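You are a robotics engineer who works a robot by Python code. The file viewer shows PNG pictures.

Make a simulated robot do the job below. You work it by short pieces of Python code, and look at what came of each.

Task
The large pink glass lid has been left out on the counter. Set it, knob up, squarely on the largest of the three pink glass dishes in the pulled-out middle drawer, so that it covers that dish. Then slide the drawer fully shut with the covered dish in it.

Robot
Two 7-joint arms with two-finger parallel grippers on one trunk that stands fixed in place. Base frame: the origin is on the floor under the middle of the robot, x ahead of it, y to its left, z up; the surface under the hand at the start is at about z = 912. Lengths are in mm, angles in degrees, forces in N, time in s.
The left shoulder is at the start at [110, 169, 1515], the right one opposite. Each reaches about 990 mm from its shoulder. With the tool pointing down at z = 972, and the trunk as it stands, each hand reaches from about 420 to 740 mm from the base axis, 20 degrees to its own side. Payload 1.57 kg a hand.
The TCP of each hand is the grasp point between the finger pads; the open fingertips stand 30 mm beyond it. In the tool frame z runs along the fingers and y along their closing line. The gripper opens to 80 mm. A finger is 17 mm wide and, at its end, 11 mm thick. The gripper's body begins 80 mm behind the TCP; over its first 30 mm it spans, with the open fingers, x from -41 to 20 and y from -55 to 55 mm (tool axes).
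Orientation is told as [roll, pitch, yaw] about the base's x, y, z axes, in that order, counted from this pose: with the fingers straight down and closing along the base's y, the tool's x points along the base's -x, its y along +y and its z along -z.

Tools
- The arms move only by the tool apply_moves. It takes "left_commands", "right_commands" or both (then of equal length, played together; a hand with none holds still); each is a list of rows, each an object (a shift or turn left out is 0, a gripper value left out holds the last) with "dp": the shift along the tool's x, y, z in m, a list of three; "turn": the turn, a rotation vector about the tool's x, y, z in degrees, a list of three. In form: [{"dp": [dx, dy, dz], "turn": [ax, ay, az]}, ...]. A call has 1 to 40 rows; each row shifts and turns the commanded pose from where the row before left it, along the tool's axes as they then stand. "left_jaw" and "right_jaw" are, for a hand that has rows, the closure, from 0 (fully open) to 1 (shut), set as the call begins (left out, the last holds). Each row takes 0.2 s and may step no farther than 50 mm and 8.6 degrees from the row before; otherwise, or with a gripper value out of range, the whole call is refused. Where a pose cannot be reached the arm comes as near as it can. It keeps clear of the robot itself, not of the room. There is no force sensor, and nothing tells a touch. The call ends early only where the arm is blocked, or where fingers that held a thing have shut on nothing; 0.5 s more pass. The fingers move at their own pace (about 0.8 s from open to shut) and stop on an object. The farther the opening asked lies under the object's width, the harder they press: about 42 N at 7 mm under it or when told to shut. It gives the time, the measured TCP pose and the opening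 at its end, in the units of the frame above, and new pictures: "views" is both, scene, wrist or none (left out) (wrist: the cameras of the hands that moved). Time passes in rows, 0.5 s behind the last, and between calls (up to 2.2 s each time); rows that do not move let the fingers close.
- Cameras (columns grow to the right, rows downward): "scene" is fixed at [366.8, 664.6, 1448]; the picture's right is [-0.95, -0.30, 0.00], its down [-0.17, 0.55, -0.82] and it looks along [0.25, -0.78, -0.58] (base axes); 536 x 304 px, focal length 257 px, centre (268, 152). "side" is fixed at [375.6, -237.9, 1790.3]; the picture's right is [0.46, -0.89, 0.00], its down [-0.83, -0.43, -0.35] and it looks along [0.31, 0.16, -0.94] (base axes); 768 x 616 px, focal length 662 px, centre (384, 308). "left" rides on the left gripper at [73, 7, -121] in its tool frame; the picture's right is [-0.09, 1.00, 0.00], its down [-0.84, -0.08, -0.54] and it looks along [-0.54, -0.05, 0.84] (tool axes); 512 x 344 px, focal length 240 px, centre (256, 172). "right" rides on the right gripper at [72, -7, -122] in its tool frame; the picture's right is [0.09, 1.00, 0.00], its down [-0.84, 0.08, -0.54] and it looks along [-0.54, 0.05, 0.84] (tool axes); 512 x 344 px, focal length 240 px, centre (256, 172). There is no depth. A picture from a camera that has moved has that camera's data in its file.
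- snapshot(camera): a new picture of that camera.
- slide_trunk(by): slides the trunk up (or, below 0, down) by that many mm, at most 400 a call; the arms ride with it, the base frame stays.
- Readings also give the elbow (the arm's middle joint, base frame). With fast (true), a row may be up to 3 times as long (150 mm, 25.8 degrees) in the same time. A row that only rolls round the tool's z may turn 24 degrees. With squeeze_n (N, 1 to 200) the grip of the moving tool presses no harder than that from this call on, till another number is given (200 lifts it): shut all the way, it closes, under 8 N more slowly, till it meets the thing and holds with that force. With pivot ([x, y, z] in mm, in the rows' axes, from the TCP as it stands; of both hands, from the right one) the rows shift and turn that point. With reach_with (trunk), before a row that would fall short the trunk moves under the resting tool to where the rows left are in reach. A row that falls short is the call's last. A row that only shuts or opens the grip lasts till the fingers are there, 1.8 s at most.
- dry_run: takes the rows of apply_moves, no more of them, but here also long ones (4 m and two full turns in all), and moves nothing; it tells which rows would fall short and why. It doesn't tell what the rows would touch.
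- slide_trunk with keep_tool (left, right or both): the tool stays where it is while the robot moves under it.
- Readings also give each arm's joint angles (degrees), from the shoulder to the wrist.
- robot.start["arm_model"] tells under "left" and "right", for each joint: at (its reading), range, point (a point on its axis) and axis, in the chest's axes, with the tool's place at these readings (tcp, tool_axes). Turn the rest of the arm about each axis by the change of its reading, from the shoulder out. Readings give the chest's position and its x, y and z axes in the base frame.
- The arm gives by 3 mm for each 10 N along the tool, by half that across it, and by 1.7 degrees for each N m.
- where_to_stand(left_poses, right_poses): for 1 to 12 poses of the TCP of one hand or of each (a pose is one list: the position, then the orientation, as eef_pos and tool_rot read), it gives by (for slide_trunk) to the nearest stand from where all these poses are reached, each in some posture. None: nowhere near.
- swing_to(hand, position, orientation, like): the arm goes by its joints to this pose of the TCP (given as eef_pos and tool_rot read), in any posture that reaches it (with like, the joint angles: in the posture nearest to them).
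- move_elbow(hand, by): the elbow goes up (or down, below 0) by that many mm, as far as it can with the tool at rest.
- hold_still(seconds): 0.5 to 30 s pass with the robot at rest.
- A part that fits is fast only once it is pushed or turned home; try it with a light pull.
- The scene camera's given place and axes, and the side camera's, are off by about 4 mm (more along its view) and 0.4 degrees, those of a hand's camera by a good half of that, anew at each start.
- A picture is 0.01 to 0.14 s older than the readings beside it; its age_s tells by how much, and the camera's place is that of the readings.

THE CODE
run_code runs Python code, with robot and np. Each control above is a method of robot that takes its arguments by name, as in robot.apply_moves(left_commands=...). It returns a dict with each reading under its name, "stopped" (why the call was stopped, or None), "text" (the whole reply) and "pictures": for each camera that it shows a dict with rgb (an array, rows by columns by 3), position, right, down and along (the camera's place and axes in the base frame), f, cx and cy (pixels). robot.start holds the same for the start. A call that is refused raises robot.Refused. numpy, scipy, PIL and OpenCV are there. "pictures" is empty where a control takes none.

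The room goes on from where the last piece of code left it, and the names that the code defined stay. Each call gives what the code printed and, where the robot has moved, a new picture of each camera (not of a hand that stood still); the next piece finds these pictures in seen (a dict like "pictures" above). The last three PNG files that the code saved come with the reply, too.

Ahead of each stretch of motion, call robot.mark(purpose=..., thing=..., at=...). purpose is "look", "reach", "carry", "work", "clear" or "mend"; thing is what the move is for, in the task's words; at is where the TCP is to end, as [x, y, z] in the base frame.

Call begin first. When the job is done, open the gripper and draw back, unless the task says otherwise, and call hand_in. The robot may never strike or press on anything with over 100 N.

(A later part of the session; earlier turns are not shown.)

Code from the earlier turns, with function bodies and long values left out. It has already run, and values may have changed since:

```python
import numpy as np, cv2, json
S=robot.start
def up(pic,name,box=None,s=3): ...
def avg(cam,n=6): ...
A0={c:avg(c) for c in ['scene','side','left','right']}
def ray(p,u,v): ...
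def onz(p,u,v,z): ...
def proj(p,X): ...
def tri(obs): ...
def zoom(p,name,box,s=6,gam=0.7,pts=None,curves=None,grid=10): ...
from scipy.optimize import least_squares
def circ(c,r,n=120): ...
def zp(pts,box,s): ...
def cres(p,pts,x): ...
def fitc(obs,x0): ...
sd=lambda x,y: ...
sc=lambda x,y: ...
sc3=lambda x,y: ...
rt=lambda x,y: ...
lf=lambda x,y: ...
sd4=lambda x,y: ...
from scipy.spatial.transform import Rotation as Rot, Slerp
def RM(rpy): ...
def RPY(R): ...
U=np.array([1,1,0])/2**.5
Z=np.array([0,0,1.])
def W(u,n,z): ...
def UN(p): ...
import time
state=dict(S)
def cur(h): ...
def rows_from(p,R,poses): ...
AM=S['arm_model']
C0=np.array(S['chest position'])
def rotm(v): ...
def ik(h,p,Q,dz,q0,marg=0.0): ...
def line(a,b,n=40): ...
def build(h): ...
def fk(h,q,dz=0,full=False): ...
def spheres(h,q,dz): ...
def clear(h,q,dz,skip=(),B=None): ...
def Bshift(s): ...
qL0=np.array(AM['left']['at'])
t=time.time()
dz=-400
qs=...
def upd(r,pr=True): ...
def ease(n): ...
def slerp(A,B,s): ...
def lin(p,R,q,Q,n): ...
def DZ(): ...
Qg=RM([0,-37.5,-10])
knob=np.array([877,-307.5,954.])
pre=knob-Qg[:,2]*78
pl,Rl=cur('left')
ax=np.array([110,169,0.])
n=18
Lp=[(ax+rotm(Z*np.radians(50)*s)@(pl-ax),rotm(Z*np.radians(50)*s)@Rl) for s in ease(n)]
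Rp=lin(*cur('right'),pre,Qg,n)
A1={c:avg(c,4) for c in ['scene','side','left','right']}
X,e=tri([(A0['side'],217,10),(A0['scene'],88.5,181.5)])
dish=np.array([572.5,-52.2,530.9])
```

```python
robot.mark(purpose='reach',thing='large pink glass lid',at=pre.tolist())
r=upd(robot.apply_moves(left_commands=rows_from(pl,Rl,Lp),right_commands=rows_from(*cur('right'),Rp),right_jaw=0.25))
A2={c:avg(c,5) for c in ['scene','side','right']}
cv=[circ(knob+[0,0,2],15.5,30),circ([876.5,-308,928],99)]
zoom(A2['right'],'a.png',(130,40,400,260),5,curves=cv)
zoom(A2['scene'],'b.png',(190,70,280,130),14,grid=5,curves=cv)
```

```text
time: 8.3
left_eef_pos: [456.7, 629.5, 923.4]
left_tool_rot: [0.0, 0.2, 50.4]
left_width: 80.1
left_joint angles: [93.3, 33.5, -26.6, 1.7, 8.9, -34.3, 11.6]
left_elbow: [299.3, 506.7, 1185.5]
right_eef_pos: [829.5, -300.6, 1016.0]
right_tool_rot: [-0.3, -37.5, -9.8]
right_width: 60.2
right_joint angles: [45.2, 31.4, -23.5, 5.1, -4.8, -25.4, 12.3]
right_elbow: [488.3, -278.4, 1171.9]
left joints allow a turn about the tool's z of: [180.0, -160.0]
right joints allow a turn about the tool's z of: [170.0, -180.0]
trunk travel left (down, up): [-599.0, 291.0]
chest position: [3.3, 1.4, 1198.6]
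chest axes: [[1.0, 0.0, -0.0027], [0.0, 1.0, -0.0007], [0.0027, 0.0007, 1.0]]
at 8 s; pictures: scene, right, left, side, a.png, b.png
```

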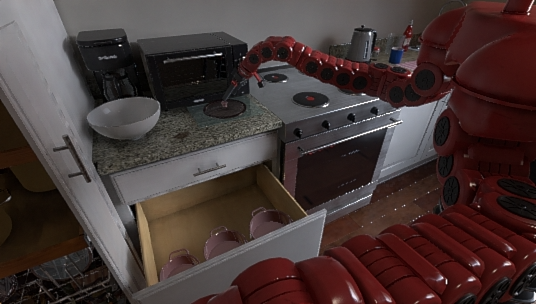

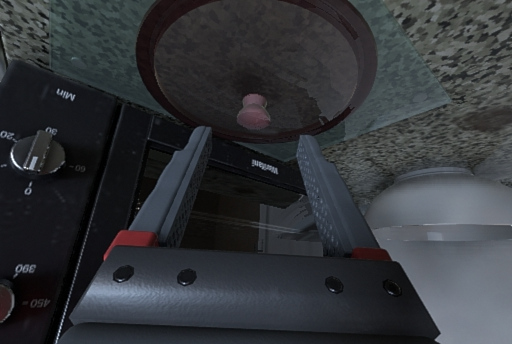

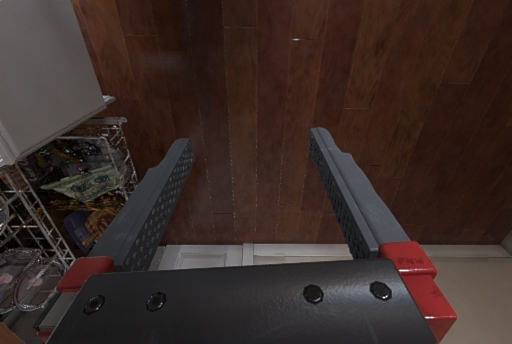

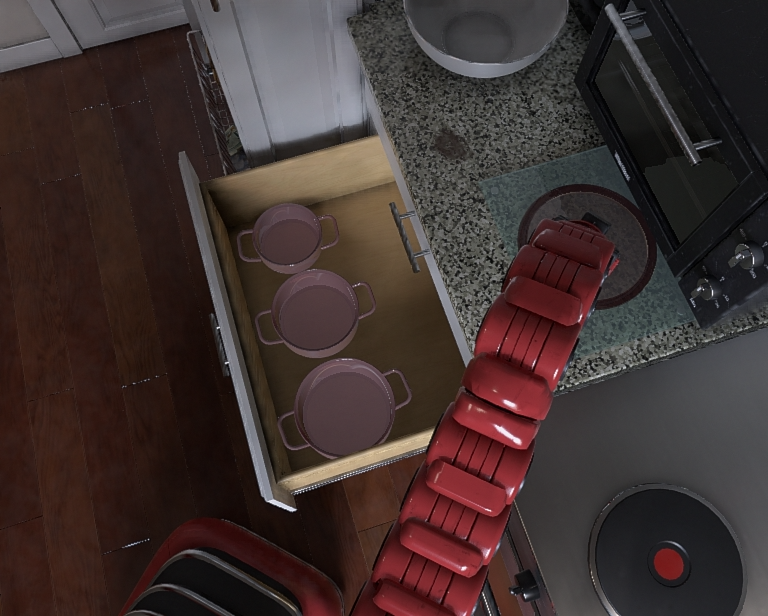

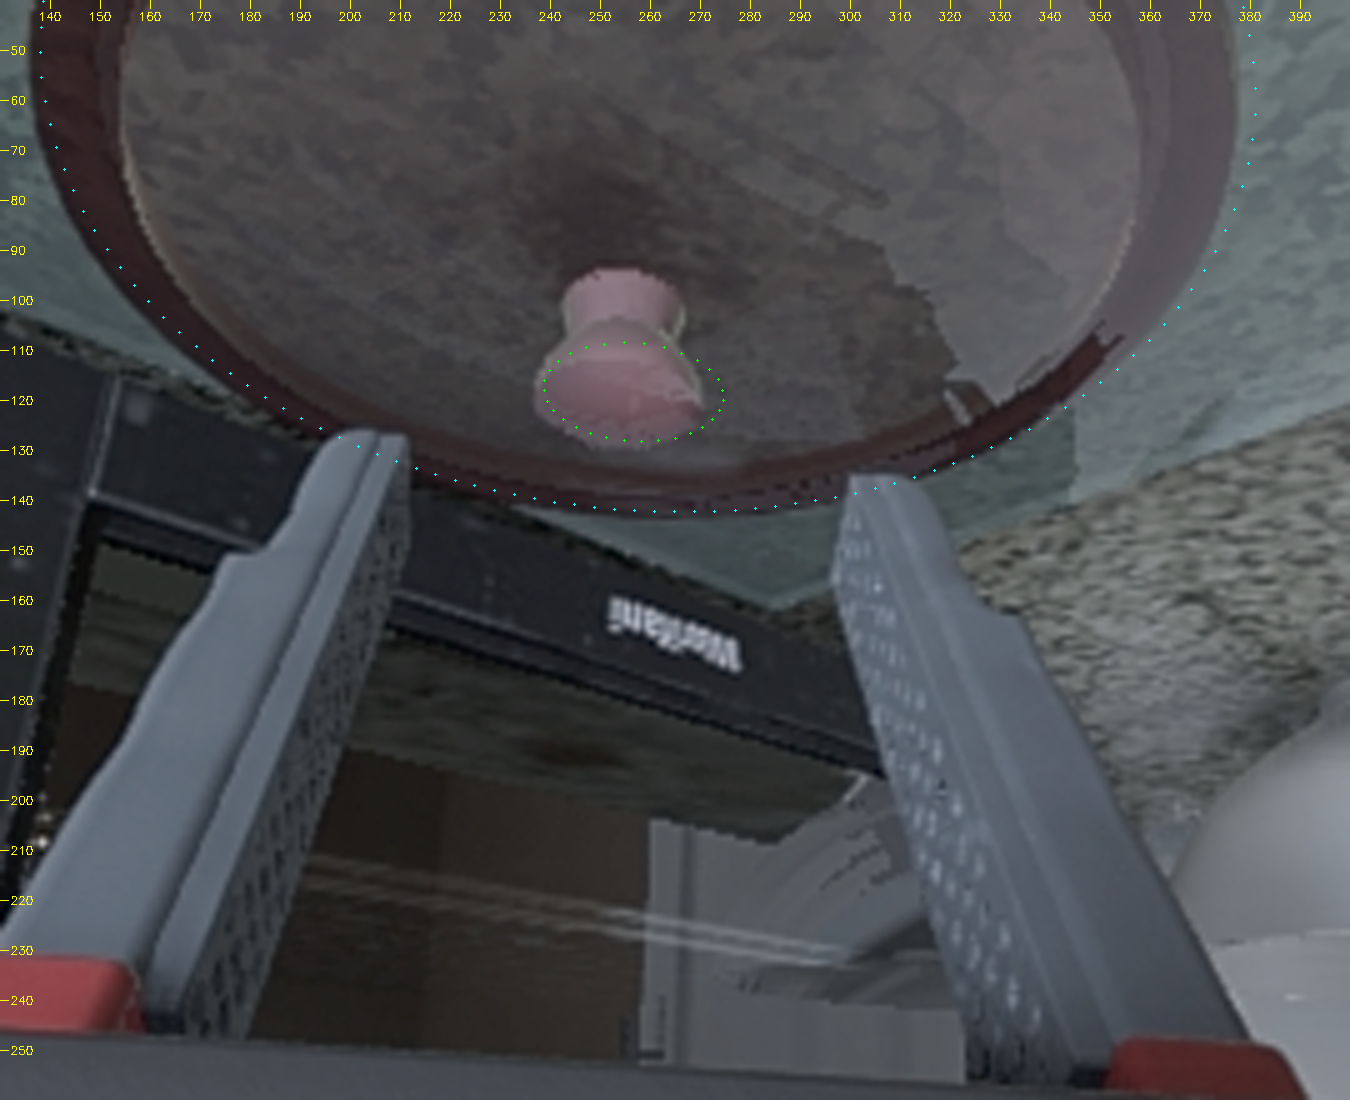

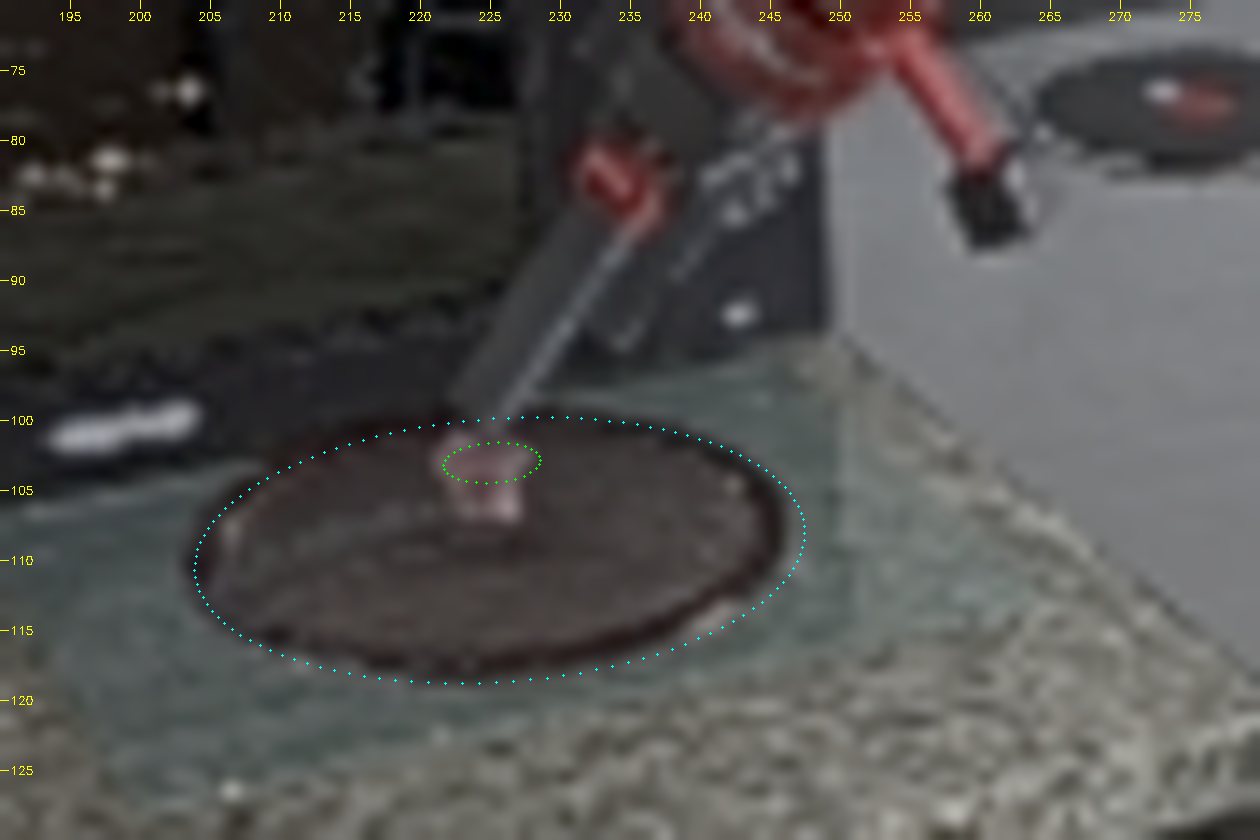

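```python
from scipy.ndimage import map_coordinates, gaussian_filter
def edges(p,c,r,t0=0,t1=360,n=60,w=4,feat='redness',sign=1):
    im=p['rgb'].astype(float)
    F={'redness':im[...,0]-im[...,1],'blue':im[...,2],'green':-im[...,1]}[feat]
    F=gaussian_filter(F,0.7)
    out=[]
    for t in np.radians(np.linspace(t0,t1,n,endpoint=False)):
        f=lambda t,rr:proj(p,np.array(c)+rr*np.array([np.cos(t),np.sin(t),0]))
        q=f(t,r);tg=f(t+.01,r)-f(t-.01,r);tg/=np.linalg.norm(tg);nn=np.array([tg[1],-tg[0]]);nn*=np.sign(nn@(f(t,r+1)-q))
        if not(w+2<q[0]<F.shape[1]-w-2 and w+2<q[1]<F.shape[0]-w-2): continue
        s=np.arange(-w,w+.01,.1)
        pr=np.mean([map_coordinates(F,[q[1]+k*tg[1]+s*nn[1]-.5,q[0]+k*tg[0]+s*nn[0]-.5],order=3) for k in (-1,0,1)],0)
        g=-sign*np.gradient(pr,s);i=g.argmax()
        if 2<i<len(s)-3 and g[i]>2.5: out.append(q+s[i]*nn)
    return np.array(out)
lidc=[876.5,-308.5,928]
E={'side':edges(A1['side'],lidc,99),'r0':edges(A0['right'],lidc,99,w=3),'r2':edges(A2['right'],lidc,99,w=6),'scene':edges(A2['scene'],lidc,98,w=2.5),'l0':edges(A0['left'],lidc,99,w=4)}
PP={'side':A1['side'],'r0':A0['right'],'r2':A2['right'],'scene':A2['scene'],'l0':A0['left']}
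def fitr(obs,x0):
    r=least_squares(lambda x:np.concatenate([cres(p,q,x) for p,q in obs]),x0,diff_step=1e-4,loss='soft_l1',f_scale=.4)
    return np.round(r.x,1),round(float(np.median(abs(r.fun))),2)
print({k:len(v) for k,v in E.items()})
for ks in [['r0','r2'],['side','r2'],['scene','r2'],['l0','r2'],list(E)]:
    print(ks,fitr([(PP[k],E[k]) for k in ks],[*lidc,99]))
print(tri([(A0['side'],490+618/6,150+516/6),(A0['right'],215+58.5,140+62.5),(A2['right'],254,119.5)]))
zoom(A2['right'],'a.png',(225,85,285,140),18,grid=5)
```

```text
{'side': 60, 'r0': 60, 'r2': 47, 'scene': 51, 'l0': 16}
['r0', 'r2'] (array([ 871.5, -309.3,  933. ,   96.4]), 0.49)
['side', 'r2'] (array([ 877.6, -309.7,  928.5,   99.6]), 0.68)
['scene', 'r2'] (array([ 880.1, -310.8,  926.6,  100.8]), 0.29)
['l0', 'r2'] (array([ 872.5, -309.6,  932.6,   96.6]), 0.36)
['side', 'r0', 'r2', 'scene', 'l0'] (array([ 876. , -309. ,  929.5,   99. ]), 0.83)
(array([ 875.3, -308.2,  957.6]), [array([-0.4,  1.1]), array([-0.5,  0.6]), array([1.6, 0.2])])
at 8 s; pictures: a.png
```

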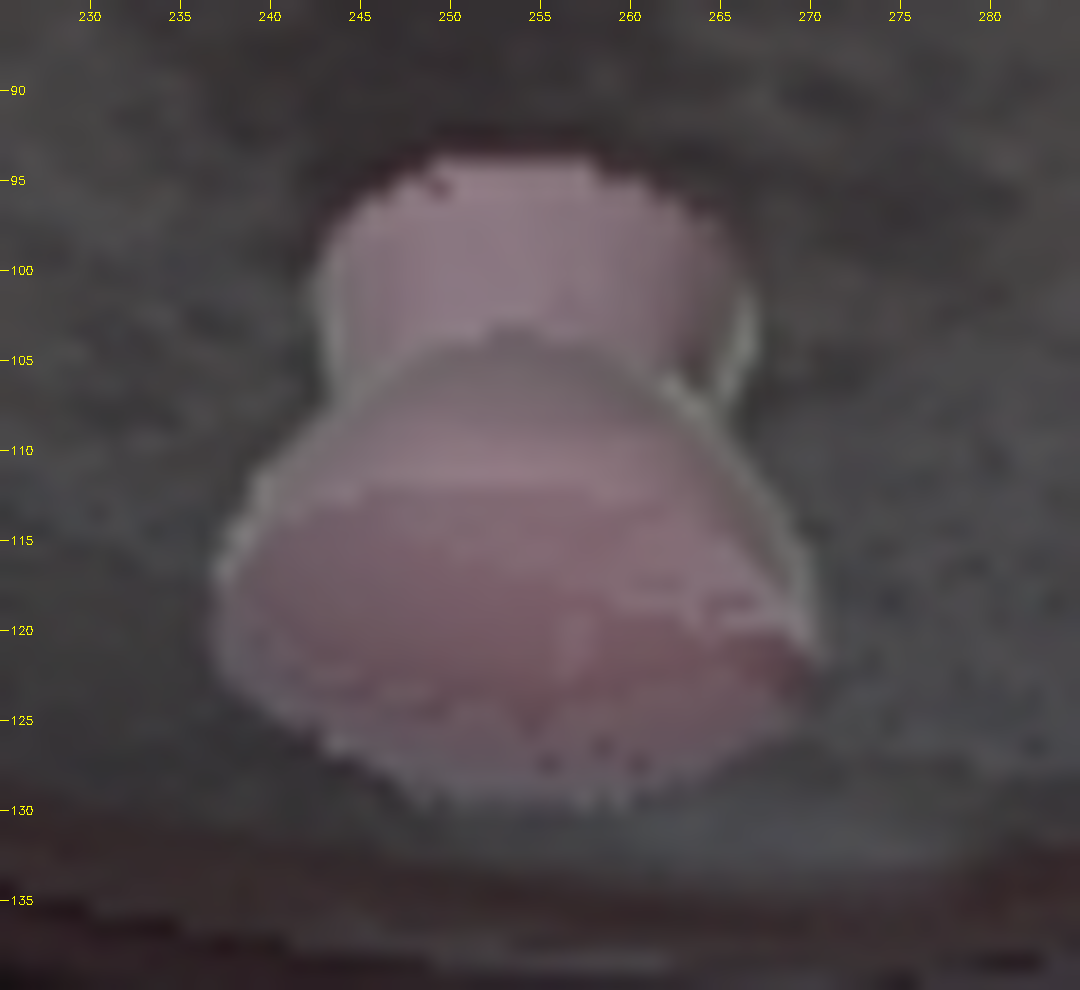

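```python
# dish circles: seed from side picture
def seed(u,v,rpx,z=530):
    c=onz(A0['side'],u,v,z);return [*c,rpx*((c-A0['side']['position'])@A0['side']['along'])/661.5]
CI={'lid':[876,-309,929.5,99],'big':[572.5,-52.2,530,96.5],'mid':seed(160+466/3,100+630/3,43.5),'small':seed(160+382/3,100+404/3,35)}
print(CI)
cv=[circ(v[:3],v[3]) for v in CI.values()]
zoom(A1['left'],'a.png',(30,0,340,180),4,curves=cv)
p,Q=cur('right')
def fingerpts(p,Q,w):
    return np.array([p+Q@[x,s*(w/2+y),z] for s in (-1,1) for x in (-8.5,8.5) for y in (0,11) for z in np.arange(-60,31,3)])
pl1=np.array([685.2,195.8,924.9]);Ql1=RM([.1,0,.1])
zoom(A0['scene'],'b.png',(165,75,235,150),14,grid=5,gam=.55,curves=[fingerpts(np.array(S['left_eef_pos']),RM(S['left_tool_rot']),80)])
zoom(A0['side'],'c.png',(100,60,230,160),9,gam=.55,curves=[fingerpts(np.array(S['left_eef_pos']),RM(S['left_tool_rot']),80)])
```

```text
{'lid': [876, -309, 929.5, 99], 'big': [572.5, -52.2, 530, 96.5], 'mid': [np.float64(720.4500307751673), np.float64(96.40265400215551), np.float64(530.0), np.float64(88.21363647417608)], 'small': [np.float64(841.4265452669198), np.float64(232.21277719045005), np.float64(530.0), np.float64(74.07897848693123)]}
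at 8 s; pictures: a.png, b.png, c.png
```

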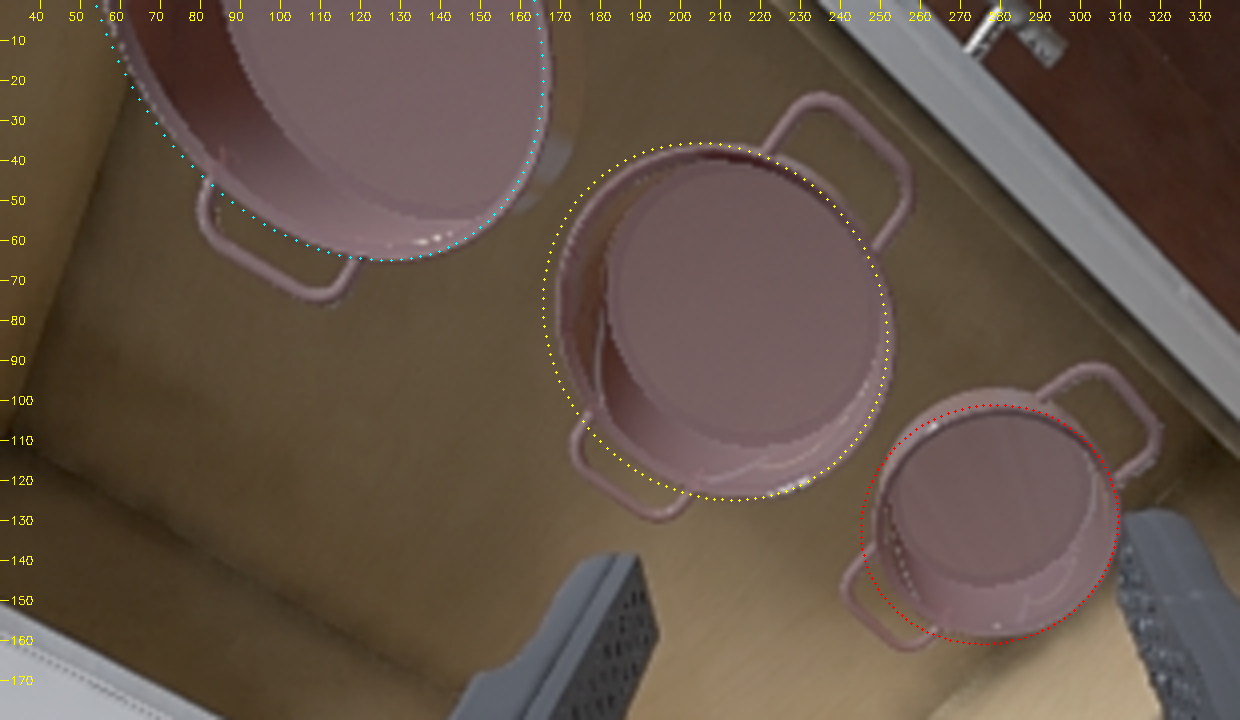

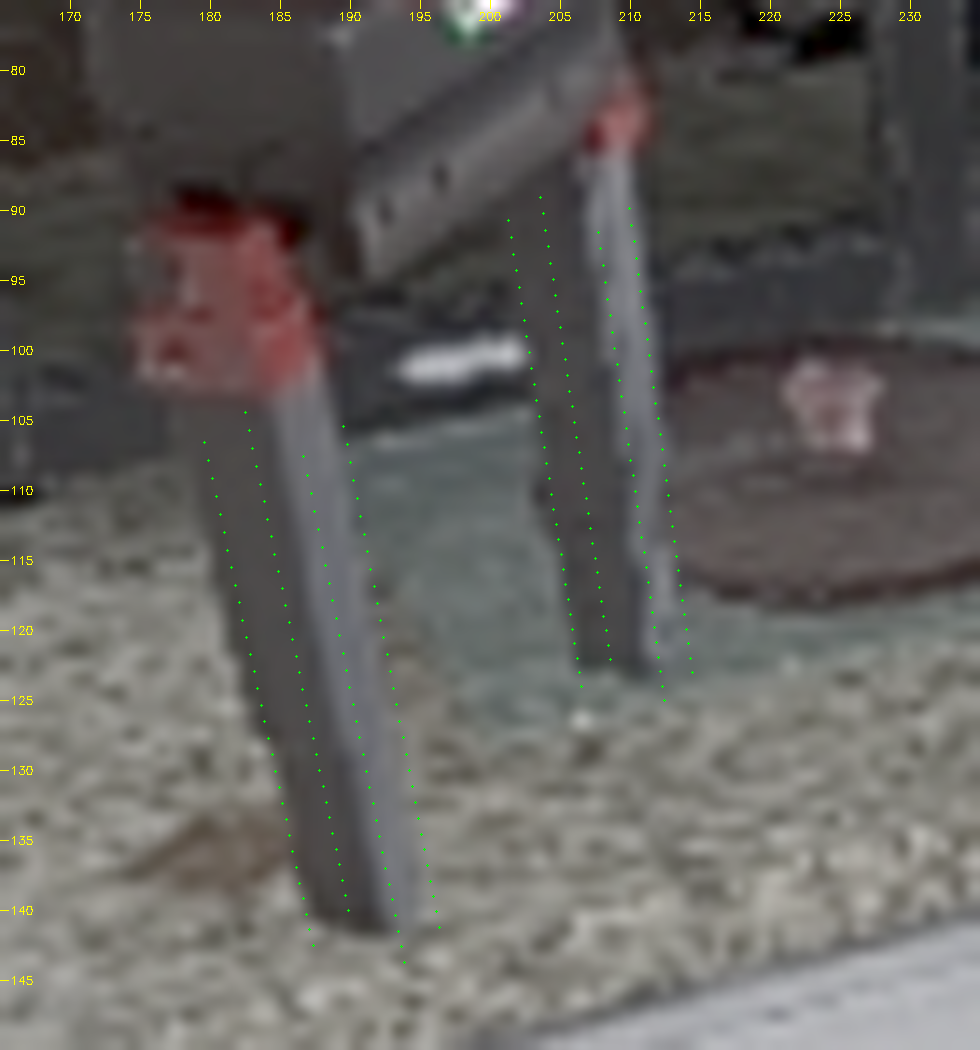

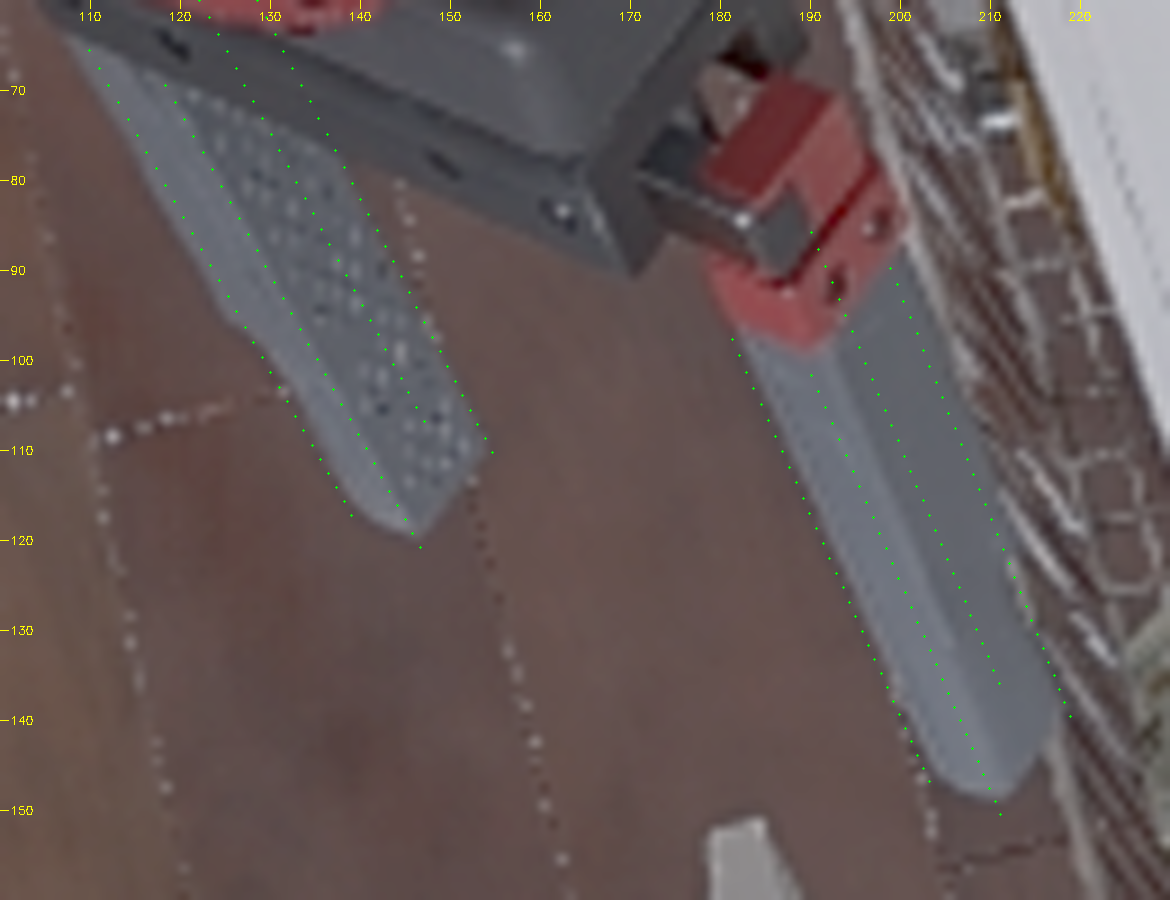

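```python
def onx(p,u,v,x):
    o,d=ray(p,u,v);return o+d*(x-o[0])/d[0]
print(onx(A2['right'],253.7,119.7,875.5),onx(A2['right'],254.5,101.5,875.5))
g=np.array([875.5,-309,955.])-20*Qg[:,2]
robot.mark(purpose='reach',thing='large pink glass lid',at=g.tolist())
cmd=(pre.copy(),Qg.copy())
r=upd(robot.apply_moves(right_commands=rows_from(*cur('right'),lin(*cur('right'),g,Qg,7))))
A3={c:avg(c,4) for c in ['scene','right']}
print(g)
p,Q=cur('right')
cv=[circ([875.5,-309.5,957.5],14.5,30),circ([875.5,-309.5,929.7],98.6),fingerpts(p,Q,60)]
zoom(A3['right'],'a.png',(170,80,340,220),7,curves=cv)
zoom(A3['scene'],'b.png',(200,80,260,125),18,grid=5,gam=.55)
E['r3']=edges(A3['right'],[875.5,-309.5,929.7],98.6,w=8);PP['r3']=A3['right']
for ks in [['r0','r2','r3'],['r2','r3'],['side','r3']]:
    print(ks,fitr([(PP[k],E[k]) for k in ks],[*lidc,99]))
```

```text
[ 875.5 -309.9  957.5] [ 875.5 -310.3  938.9]
time: 10.3
left_eef_pos: [456.9, 629.6, 923.3]
left_tool_rot: [-0.1, 0.2, 50.3]
left_width: 80.1
left_joint angles: [93.4, 33.7, -26.6, 1.5, 9.4, -34.2, 11.6]
left_elbow: [301.0, 506.7, 1182.2]
right_eef_pos: [865.7, -303.3, 970.4]
right_tool_rot: [-0.2, -37.5, -9.8]
right_width: 60.2
right_joint angles: [27.3, 32.8, -11.7, -0.1, -1.0, -19.9, 7.0]
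right_elbow: [517.8, -261.3, 1174.4]
right joints allow a turn about the tool's z of: [180.0, -170.0]
trunk travel left (down, up): [-599.0, 291.0]
chest position: [3.5, 2.2, 1197.0]
chest axes: [[1.0, -0.0001, -0.003], [0.0001, 1.0, -0.0009], [0.003, 0.0009, 1.0]]
[ 863.5 -306.9  970.9]
['r0', 'r2', 'r3'] (array([ 875.3, -310. ,  929.8,   97.9]), 0.75)
['r2', 'r3'] (array([ 880.2, -310.8,  926.6,  100.8]), 0.36)
['side', 'r3'] (array([ 878.1, -310. ,  928.1,   99.4]), 0.82)
at 10 s; pictures: scene, right, side, a.png, b.png
```

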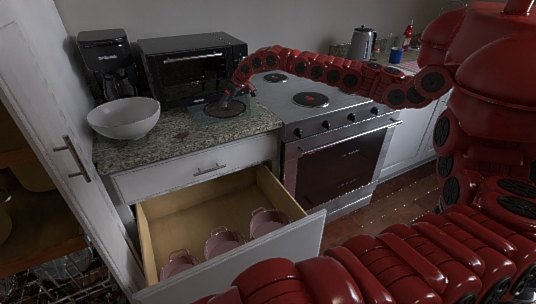

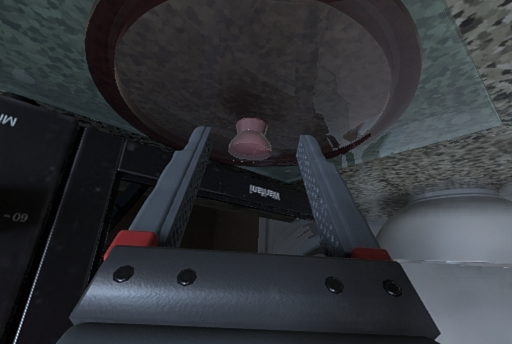

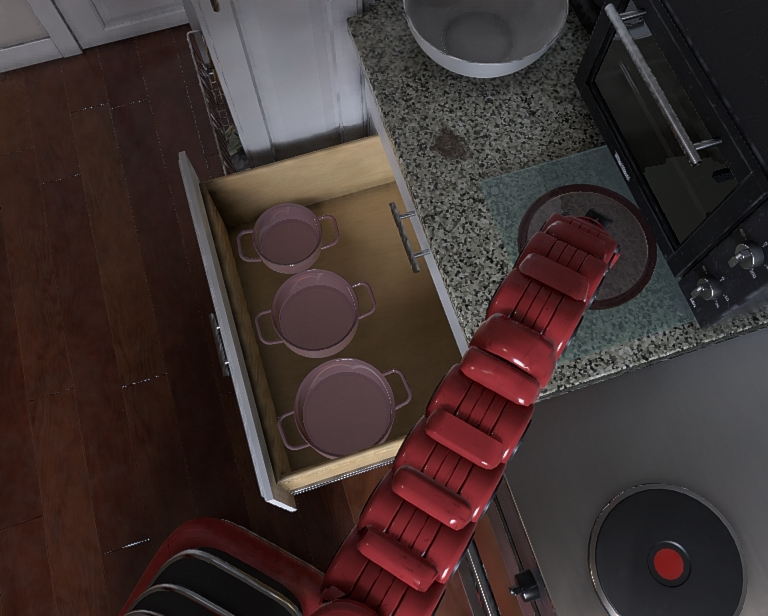

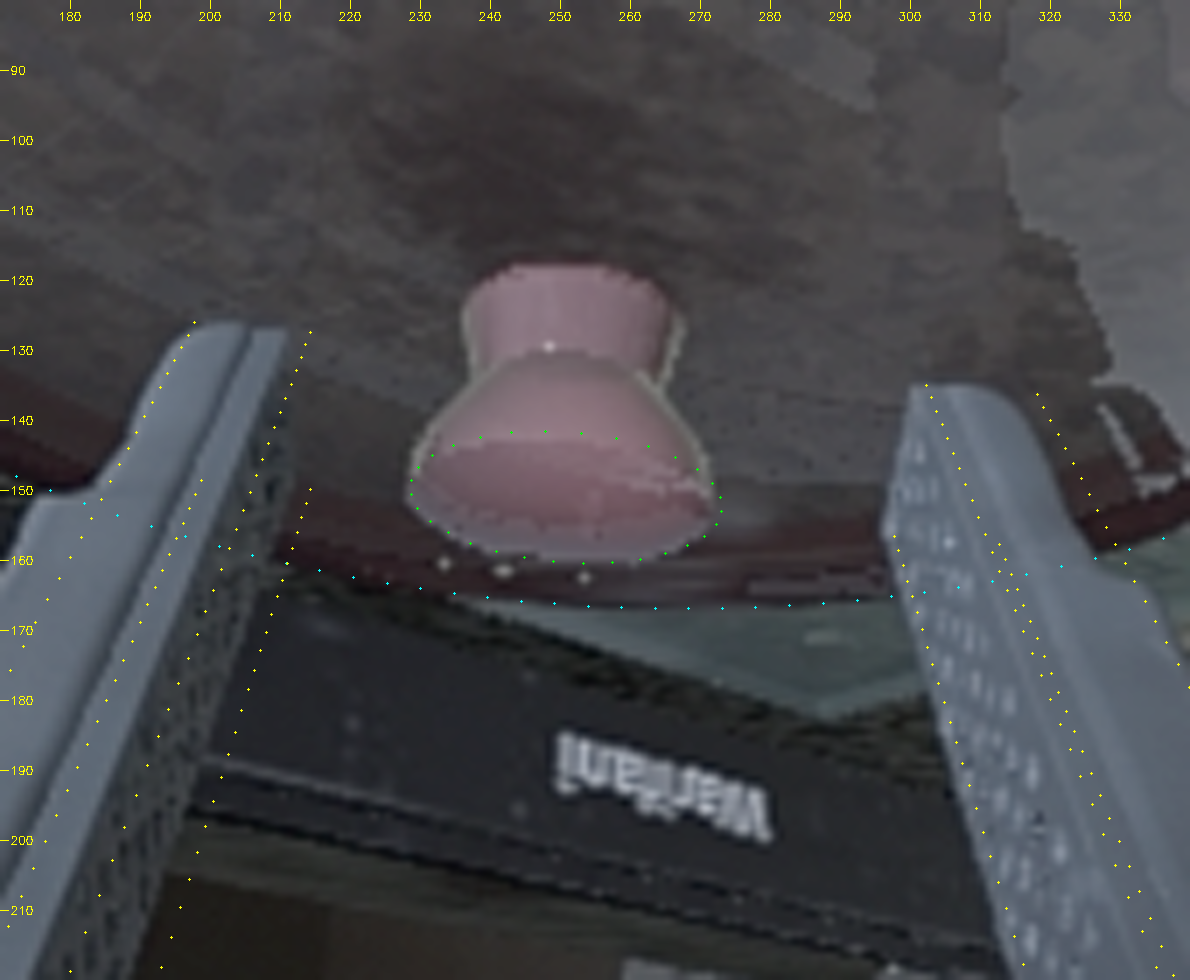

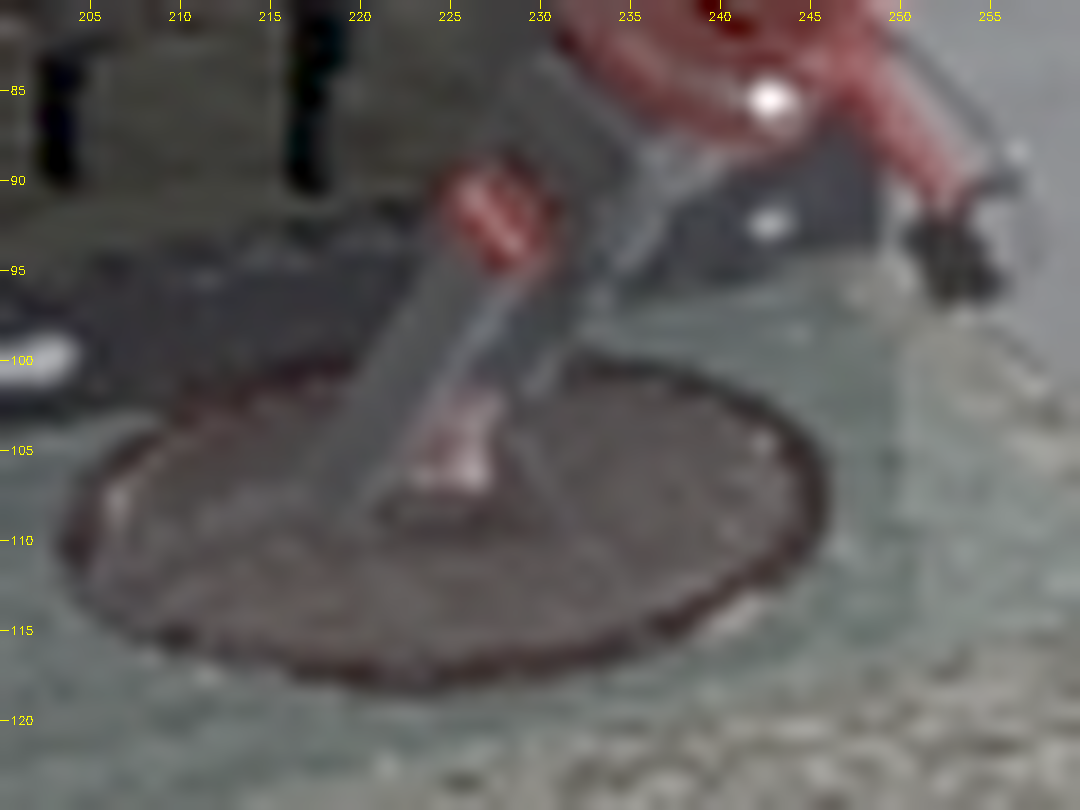

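```python
p,Q=cur('right')
robot.mark(purpose='reach',thing='large pink glass lid',at=(p-3*Q[:,1]).tolist())
r=upd(robot.apply_moves(right_commands=[{'dp':[0,-0.003,0]},{},{},{}],right_jaw=1,squeeze_n=35))
A4={c:avg(c,4) for c in ['right']}
zoom(A4['right'],'a.png',(170,80,340,220),7)
E['r4']=edges(A4['right'],[875.5,-309.5,929.7],98.6,w=8);PP['r4']=A4['right']
zoom(A4['right'],'b.png',(60,0,450,200),3,curves=[circ([875.5,-309.5,929.7],98.6)],grid=20)
G4=cur('right')
```

```text
time: 12.2
left_eef_pos: [457.0, 629.7, 923.1]
left_tool_rot: [0.0, 0.2, 50.4]
left_width: 80.1
left_joint angles: [93.4, 33.6, -26.6, 1.6, 9.1, -34.2, 11.6]
left_elbow: [301.0, 506.7, 1182.2]
right_eef_pos: [863.7, -308.1, 969.7]
right_tool_rot: [0.2, -37.4, -10.0]
right_width: 28.3
right_joint angles: [26.8, 31.5, -11.0, 1.9, -1.8, -21.4, 5.8]
right_elbow: [518.4, -265.3, 1161.0]
right joints allow a turn about the tool's z of: [180.0, -170.0]
trunk travel left (down, up): [-599.0, 291.0]
chest position: [4.7, -0.1, 1199.0]
chest axes: [[1.0, 0.0001, -0.0031], [-0.0001, 1.0, -0.001], [0.0031, 0.001, 1.0]]
at 12 s; pictures: scene, right, side, a.png, b.png
```

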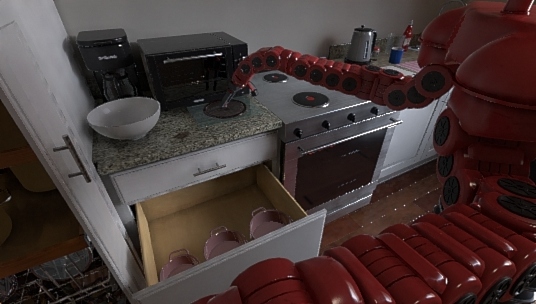

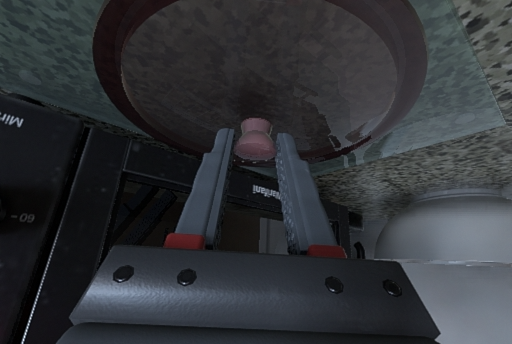

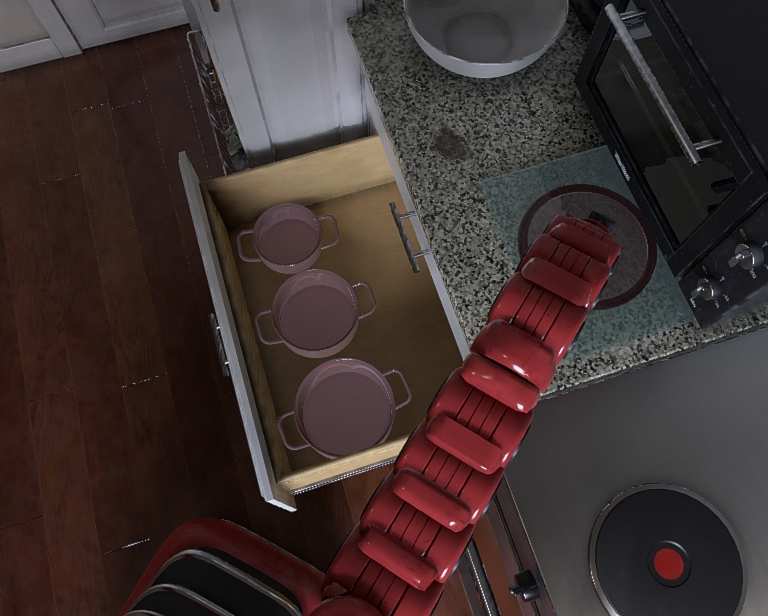

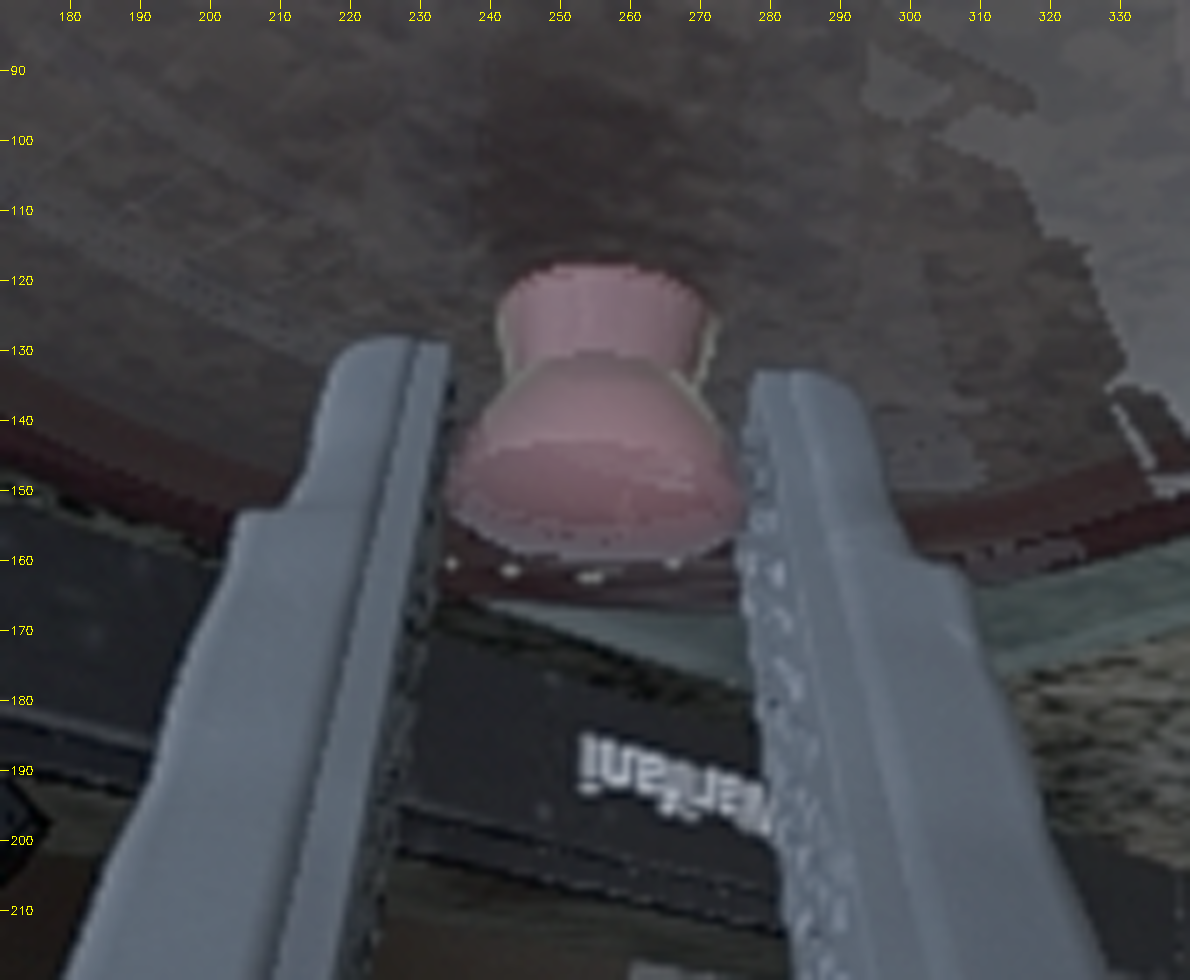

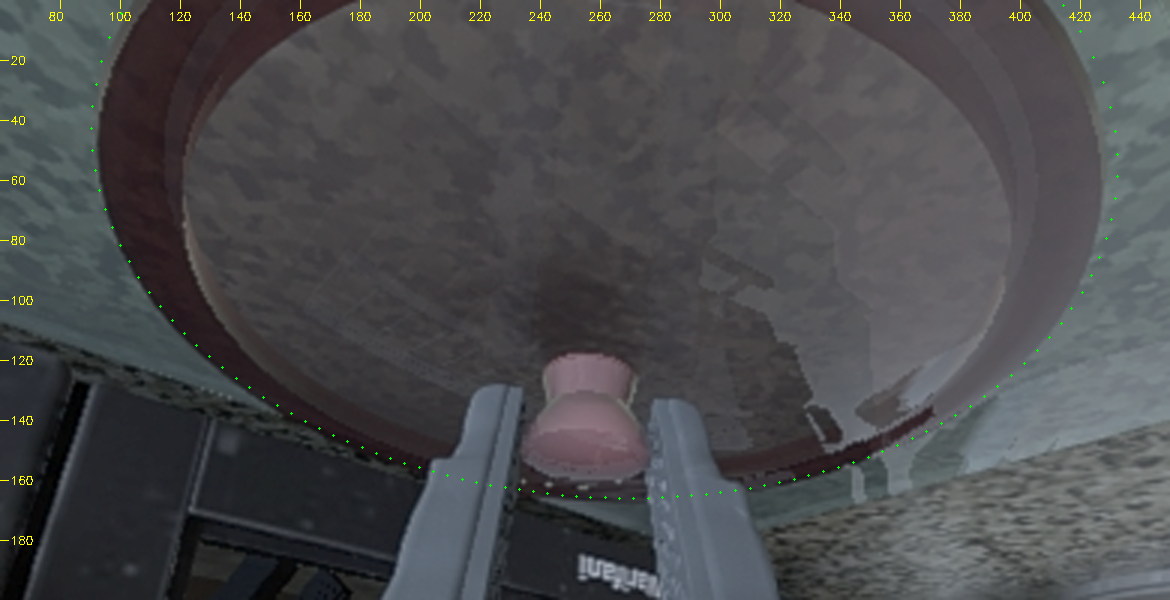

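```python
from scipy.interpolate import BSpline
def bpath(ctrl,n,k=3):
    ctrl=np.array(ctrl,float);m=len(ctrl);k=min(k,m-1)
    kn=np.r_[[0]*k,np.linspace(0,1,m-k+1),[1]*k]
    c=BSpline(kn,ctrl,k)(np.linspace(0,1,2000))
    w=np.r_[1,1,1,[3.]*(ctrl.shape[1]-3)]
    L=np.r_[0,np.cumsum(np.linalg.norm(np.diff(c,axis=0)*w,axis=1))]
    c=np.stack([np.interp(ease(n)*L[-1],L,c[:,j]) for j in range(c.shape[1])],1)
    return [(W(*x[:3]),RM(x[3:6])) for x in c]
p,Q=cur('right');u0=UN(p);r0=state['right_tool_rot'];print(u0)
o=lambda y:[0.2,-37.4,y]
ctrl=[[*u0,*r0],[u0[0]-3,u0[1]-5,1005,*o(-10)],[388,780,1020,*o(-15)],[392,620,1020,*o(-50)],[398,470,1020,*o(-80)],[400,432,960,*o(-92)],[400,432,880,*o(-101)],[400,432,810,*o(-103)]]
path=bpath(ctrl,28)
q=np.array(state['right_joint angles'])
print(fk('right',q,DZ())[0],p)
for a,B in path:
    q,e,an=ik('right',a,B,DZ(),q,1);print(UN(a),RPY(B)[2].round(),q,round(e),clear('right',q,DZ()))
rows=rows_from(p,Q,path)
print(max(np.linalg.norm(x['dp']) for x in rows),max(np.linalg.norm(x['turn']) for x in rows))
print(robot.dry_run(right_commands=rows_from(p,Q,path+[(W(378,434,735),path[-1][1])]))['text'])
```

```text
[392.9 828.6 969.7]
[ 861.2 -309.5  975.2] [ 863.7 -308.1  969.7]
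[392.7 828.2 972.1] -10.0 [ 23.7  31.7  -9.    1.5  -1.3 -21.1   4.9] 0 (78, 'body', 'toaster')
[392.1 826.7 979.1] -10.0 [ 25.2  31.8 -10.1   1.7  -1.4 -21.5   5.7] 0 (80, 'body', 'toaster')
[391.1 822.6 989.7] -10.0 [ 28.2  32.  -12.2   2.1  -2.  -22.2   7.6] 0 (83, 'body', 'toasth')
[ 390.1  813.3 1001.4] -11.0 [ 33.1  32.1 -16.    2.8  -3.6 -23.2  11.5] 0 (83, 'body', 'toasth')
[ 389.4  797.8 1009.9] -14.0 [ 38.8  32.1 -20.8   3.5  -6.6 -24.3  17.7] 0 (90, 'body', 'toasth')
[ 389.1  778.3 1014.5] -17.0 [ 43.7  32.1 -25.6   4.1 -10.4 -25.4  25.1] 0 (107, 'body', 'toasth')
[ 389.2  756.5 1017. ] -21.0 [ 47.5  32.3 -29.8   4.5 -14.4 -26.6  33.1] 0 (129, 'body', 'toasth')
[ 389.5  732.7 1018.4] -26.0 [ 49.9  32.5 -33.3   4.7 -18.1 -27.9  41.5] 0 (135, 'cam', 'counter')
[ 390.   707.4 1019.3] -31.0 [ 47.4  29.7 -35.    7.3 -30.  -31.2  44.7] 0 (143, 'cam', 'counter')
[ 390.6  680.6 1019.8] -37.0 [ 40.3  26.5 -35.   10.3 -44.2 -34.3  44.6] 0 (155, 'body', 'counter')
[ 391.4  652.7 1020. ] -43.0 [ 34.3  25.3 -35.   11.6 -53.2 -36.3  47.9] 0 (159, 'body', 'counter')
[ 392.3  623.8 1020. ] -49.0 [ 29.5  25.  -35.   11.9 -58.9 -38.   53.5] 0 (168, 'body', 'counter')
[ 393.3  594.2 1019.9] -55.0 [ 21.7  22.1 -35.   14.1 -73.6 -38.   53.3] 10 (170, 'body', 'counter')
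[ 394.3  564.3 1019.4] -61.0 [ 14.5  20.1 -35.   15.9 -84.8 -38.   54.7] 18 (180, 'body', 'counter')
[ 395.5  534.4 1017.9] -67.0 [  8.3  18.7 -35.   17.3 -92.9 -38.   57.8] 27 (193, 'body', 'counter')
[ 396.6  505.  1014.1] -73.0 [  2.9  17.5 -35.   18.3 -99.1 -38.   61.9] 36 (206, 'body', 'counter')
[ 397.8  477.6 1005.7] -80.0 [  -1.5   16.4  -35.    19.1 -103.4  -38.    67.1] 45 (212, 'body', 'counter')
[398.8 455.2 988.9] -85.0 [  -4.2   15.3  -35.    19.5 -105.3  -38.    73.5] 52 (211, 'body', 'counter')
[399.5 442.1 964.1] -90.0 [  -4.2   14.4  -35.    19.2 -104.4  -38.    80.6] 56 (201, 'body', 'counter')
[399.8 436.1 937.3] -94.0 [  -2.4   13.6  -35.    18.4 -101.8  -38.    87.6] 57 (188, 'body', 'counter')
[399.9 433.6 911.2] -97.0 [  0.3  13.1 -35.   17.3 -98.5 -38.   94.2] 56 (176, 'body', 'counter')
[400.  432.5 886.9] -99.0 [  3.6  12.9 -35.   15.9 -94.7 -38.  100.5] 54 (168, 'body', 'counter')
[400.  432.2 865.1] -101.0 [  7.2  13.  -35.   14.2 -90.3 -38.  106.6] 52 (162, 'body', 'counter')
[400.  432.  846.3] -102.0 [ 11.9  13.7 -35.   11.8 -83.7 -38.  113.9] 50 (152, 'cam', 'front')
[400. 432. 831.] -102.0 [ -9.2  29.2 -15.8  -0.9 -24.9 -38.  139.2] 0 (158, 'body', 'counter')
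[400.  432.  819.6] -103.0 [-11.8  28.7 -14.   -0.7 -25.7 -37.7 138.9] 0 (156, 'cam', 'front')
[400.  432.  812.5] -103.0 [-13.6  28.3 -12.7  -0.5 -26.2 -37.5 138.6] 0 (149, 'cam', 'front')
[400. 432. 810.] -103.0 [-14.3  28.2 -12.2  -0.4 -26.4 -37.4 138.4] 0 (147, 'cam', 'front')
0.0299885399340093 6.1879434572147325
every row is in reach
at 12 s; pictures: scene, side
```

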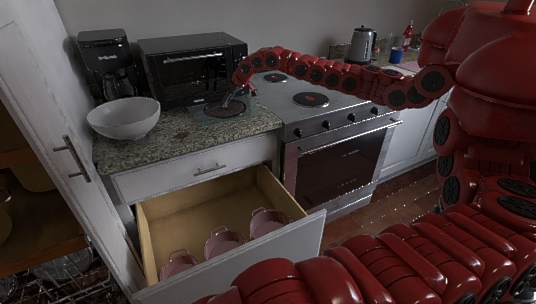

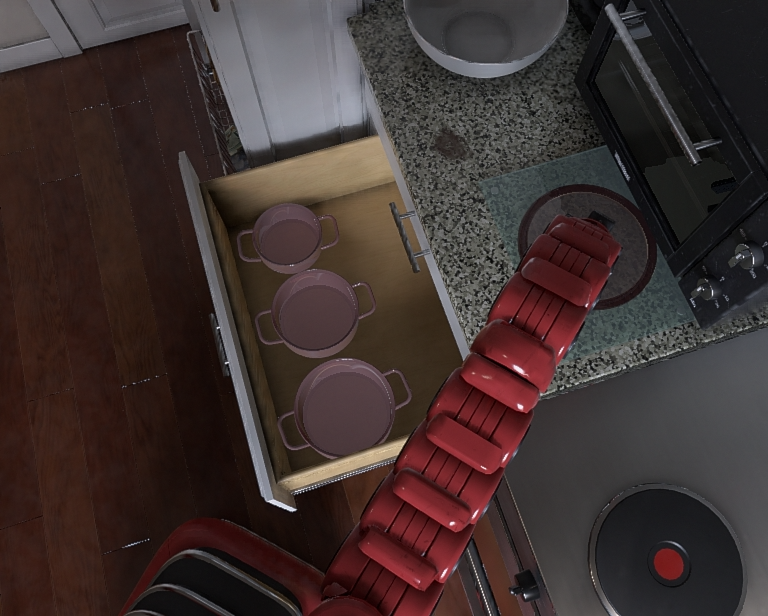

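```python
from scipy.optimize import minimize
RG=np.array(AM['right']['range'])
def margin(p,Q,dz,q0):
    def eq(x):
        a,B=fk('right',x[:7],dz);return np.r_[(a-p)/10,30*Rot.from_matrix(B@Q.T).as_rotvec()]
    r=minimize(lambda x:-x[7],np.r_[q0,0],constraints=[{'type':'eq','fun':eq},{'type':'ineq','fun':lambda x:np.r_[x[:7]-RG[:,0]-x[7],RG[:,1]-x[:7]-x[7],-x[2]]}],method='SLSQP',options={'maxiter':40,'ftol':1e-3})
    return (r.x[7] if abs(eq(r.x)).max()<.1 else -99),r.x[:7]
qs=np.array([20,33,-25,-2,-15,-30,90.])
for u in (390,420,450):
  for n,z in [(720,1010),(620,1010),(520,1005),(470,970),(440,900),(432,820)]:
    print(u,n,z,[ (y,round(float(margin(W(u,n,z),RM(o(y)),-230,qs)[0]),1)) for y in (-10,-30,-45,-60,-75,-90,-103)])
```

```text
390 720 1010 [(-10, 6.6), (-30, 6.5), (-45, 6.7), (-60, 5.6), (-75, -99.0), (-90, -99.0), (-103, -99.0)]
390 620 1010 [(-10, -14.1), (-30, -11.7), (-45, -7.0), (-60, 1.3), (-75, 1.9), (-90, -99.0), (-103, -99.0)]
390 520 1005 [(-10, -17.8), (-30, -16.1), (-45, -13.4), (-60, -8.2), (-75, -0.6), (-90, -0.6), (-103, -0.2)]
390 470 970 [(-10, -20.3), (-30, -18.5), (-45, -16.3), (-60, -11.8), (-75, -3.8), (-90, -0.5), (-103, -0.2)]
390 440 900 [(-10, -35.1), (-30, -27.5), (-45, -20.8), (-60, -13.4), (-75, -3.8), (-90, 1.9), (-103, 1.9)]
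390 432 820 [(-10, -32.8), (-30, -25.8), (-45, -19.2), (-60, -5.0), (-75, 1.2), (-90, 5.2), (-103, 5.1)]
420 720 1010 [(-10, 8.5), (-30, 8.3), (-45, 7.0), (-60, -99.0), (-75, -99.0), (-90, -99.0), (-103, -99.0)]
420 620 1010 [(-10, -11.6), (-30, -7.8), (-45, -1.8), (-60, 3.3), (-75, 3.0), (-90, -99.0), (-103, -99.0)]
420 520 1005 [(-10, -16.5), (-30, -14.2), (-45, -10.1), (-60, -2.7), (-75, 0.3), (-90, 0.6), (-103, -99.0)]
420 470 970 [(-10, -19.2), (-30, -17.0), (-45, -13.8), (-60, -6.4), (-75, 0.5), (-90, 0.6), (-103, -99.0)]
420 440 900 [(-10, -29.4), (-30, -22.4), (-45, -15.6), (-60, -6.2), (-75, 2.2), (-90, 2.7), (-103, 0.3)]
420 432 820 [(-10, -27.7), (-30, -20.6), (-45, -12.7), (-60, -0.5), (-75, 6.0), (-90, 5.8), (-103, -99.0)]
450 720 1010 [(-10, 9.6), (-30, 8.4), (-45, 5.0), (-60, -99.0), (-75, -99.0), (-90, -99.0), (-103, -99.0)]
450 620 1010 [(-10, -7.6), (-30, 4.2), (-45, 5.1), (-60, 4.0), (-75, -99.0), (-90, -99.0), (-103, -99.0)]
450 520 1005 [(-10, -14.8), (-30, -11.2), (-45, -5.0), (-60, 1.7), (-75, 1.4), (-90, -99.0), (-103, -99.0)]
450 470 970 [(-10, -21.2), (-30, -15.2), (-45, -8.6), (-60, 0.0), (-75, 1.4), (-90, -99.0), (-103, -99.0)]
450 440 900 [(-10, -24.1), (-30, -17.1), (-45, -9.8), (-60, -0.0), (-75, 3.6), (-90, 1.5), (-103, -99.0)]
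450 432 820 [(-10, -22.6), (-30, -14.5), (-45, -2.2), (-60, 4.3), (-75, 6.6), (-90, -99.0), (-103, -99.0)]
at 12 s; pictures: none, as the robot has not moved
```

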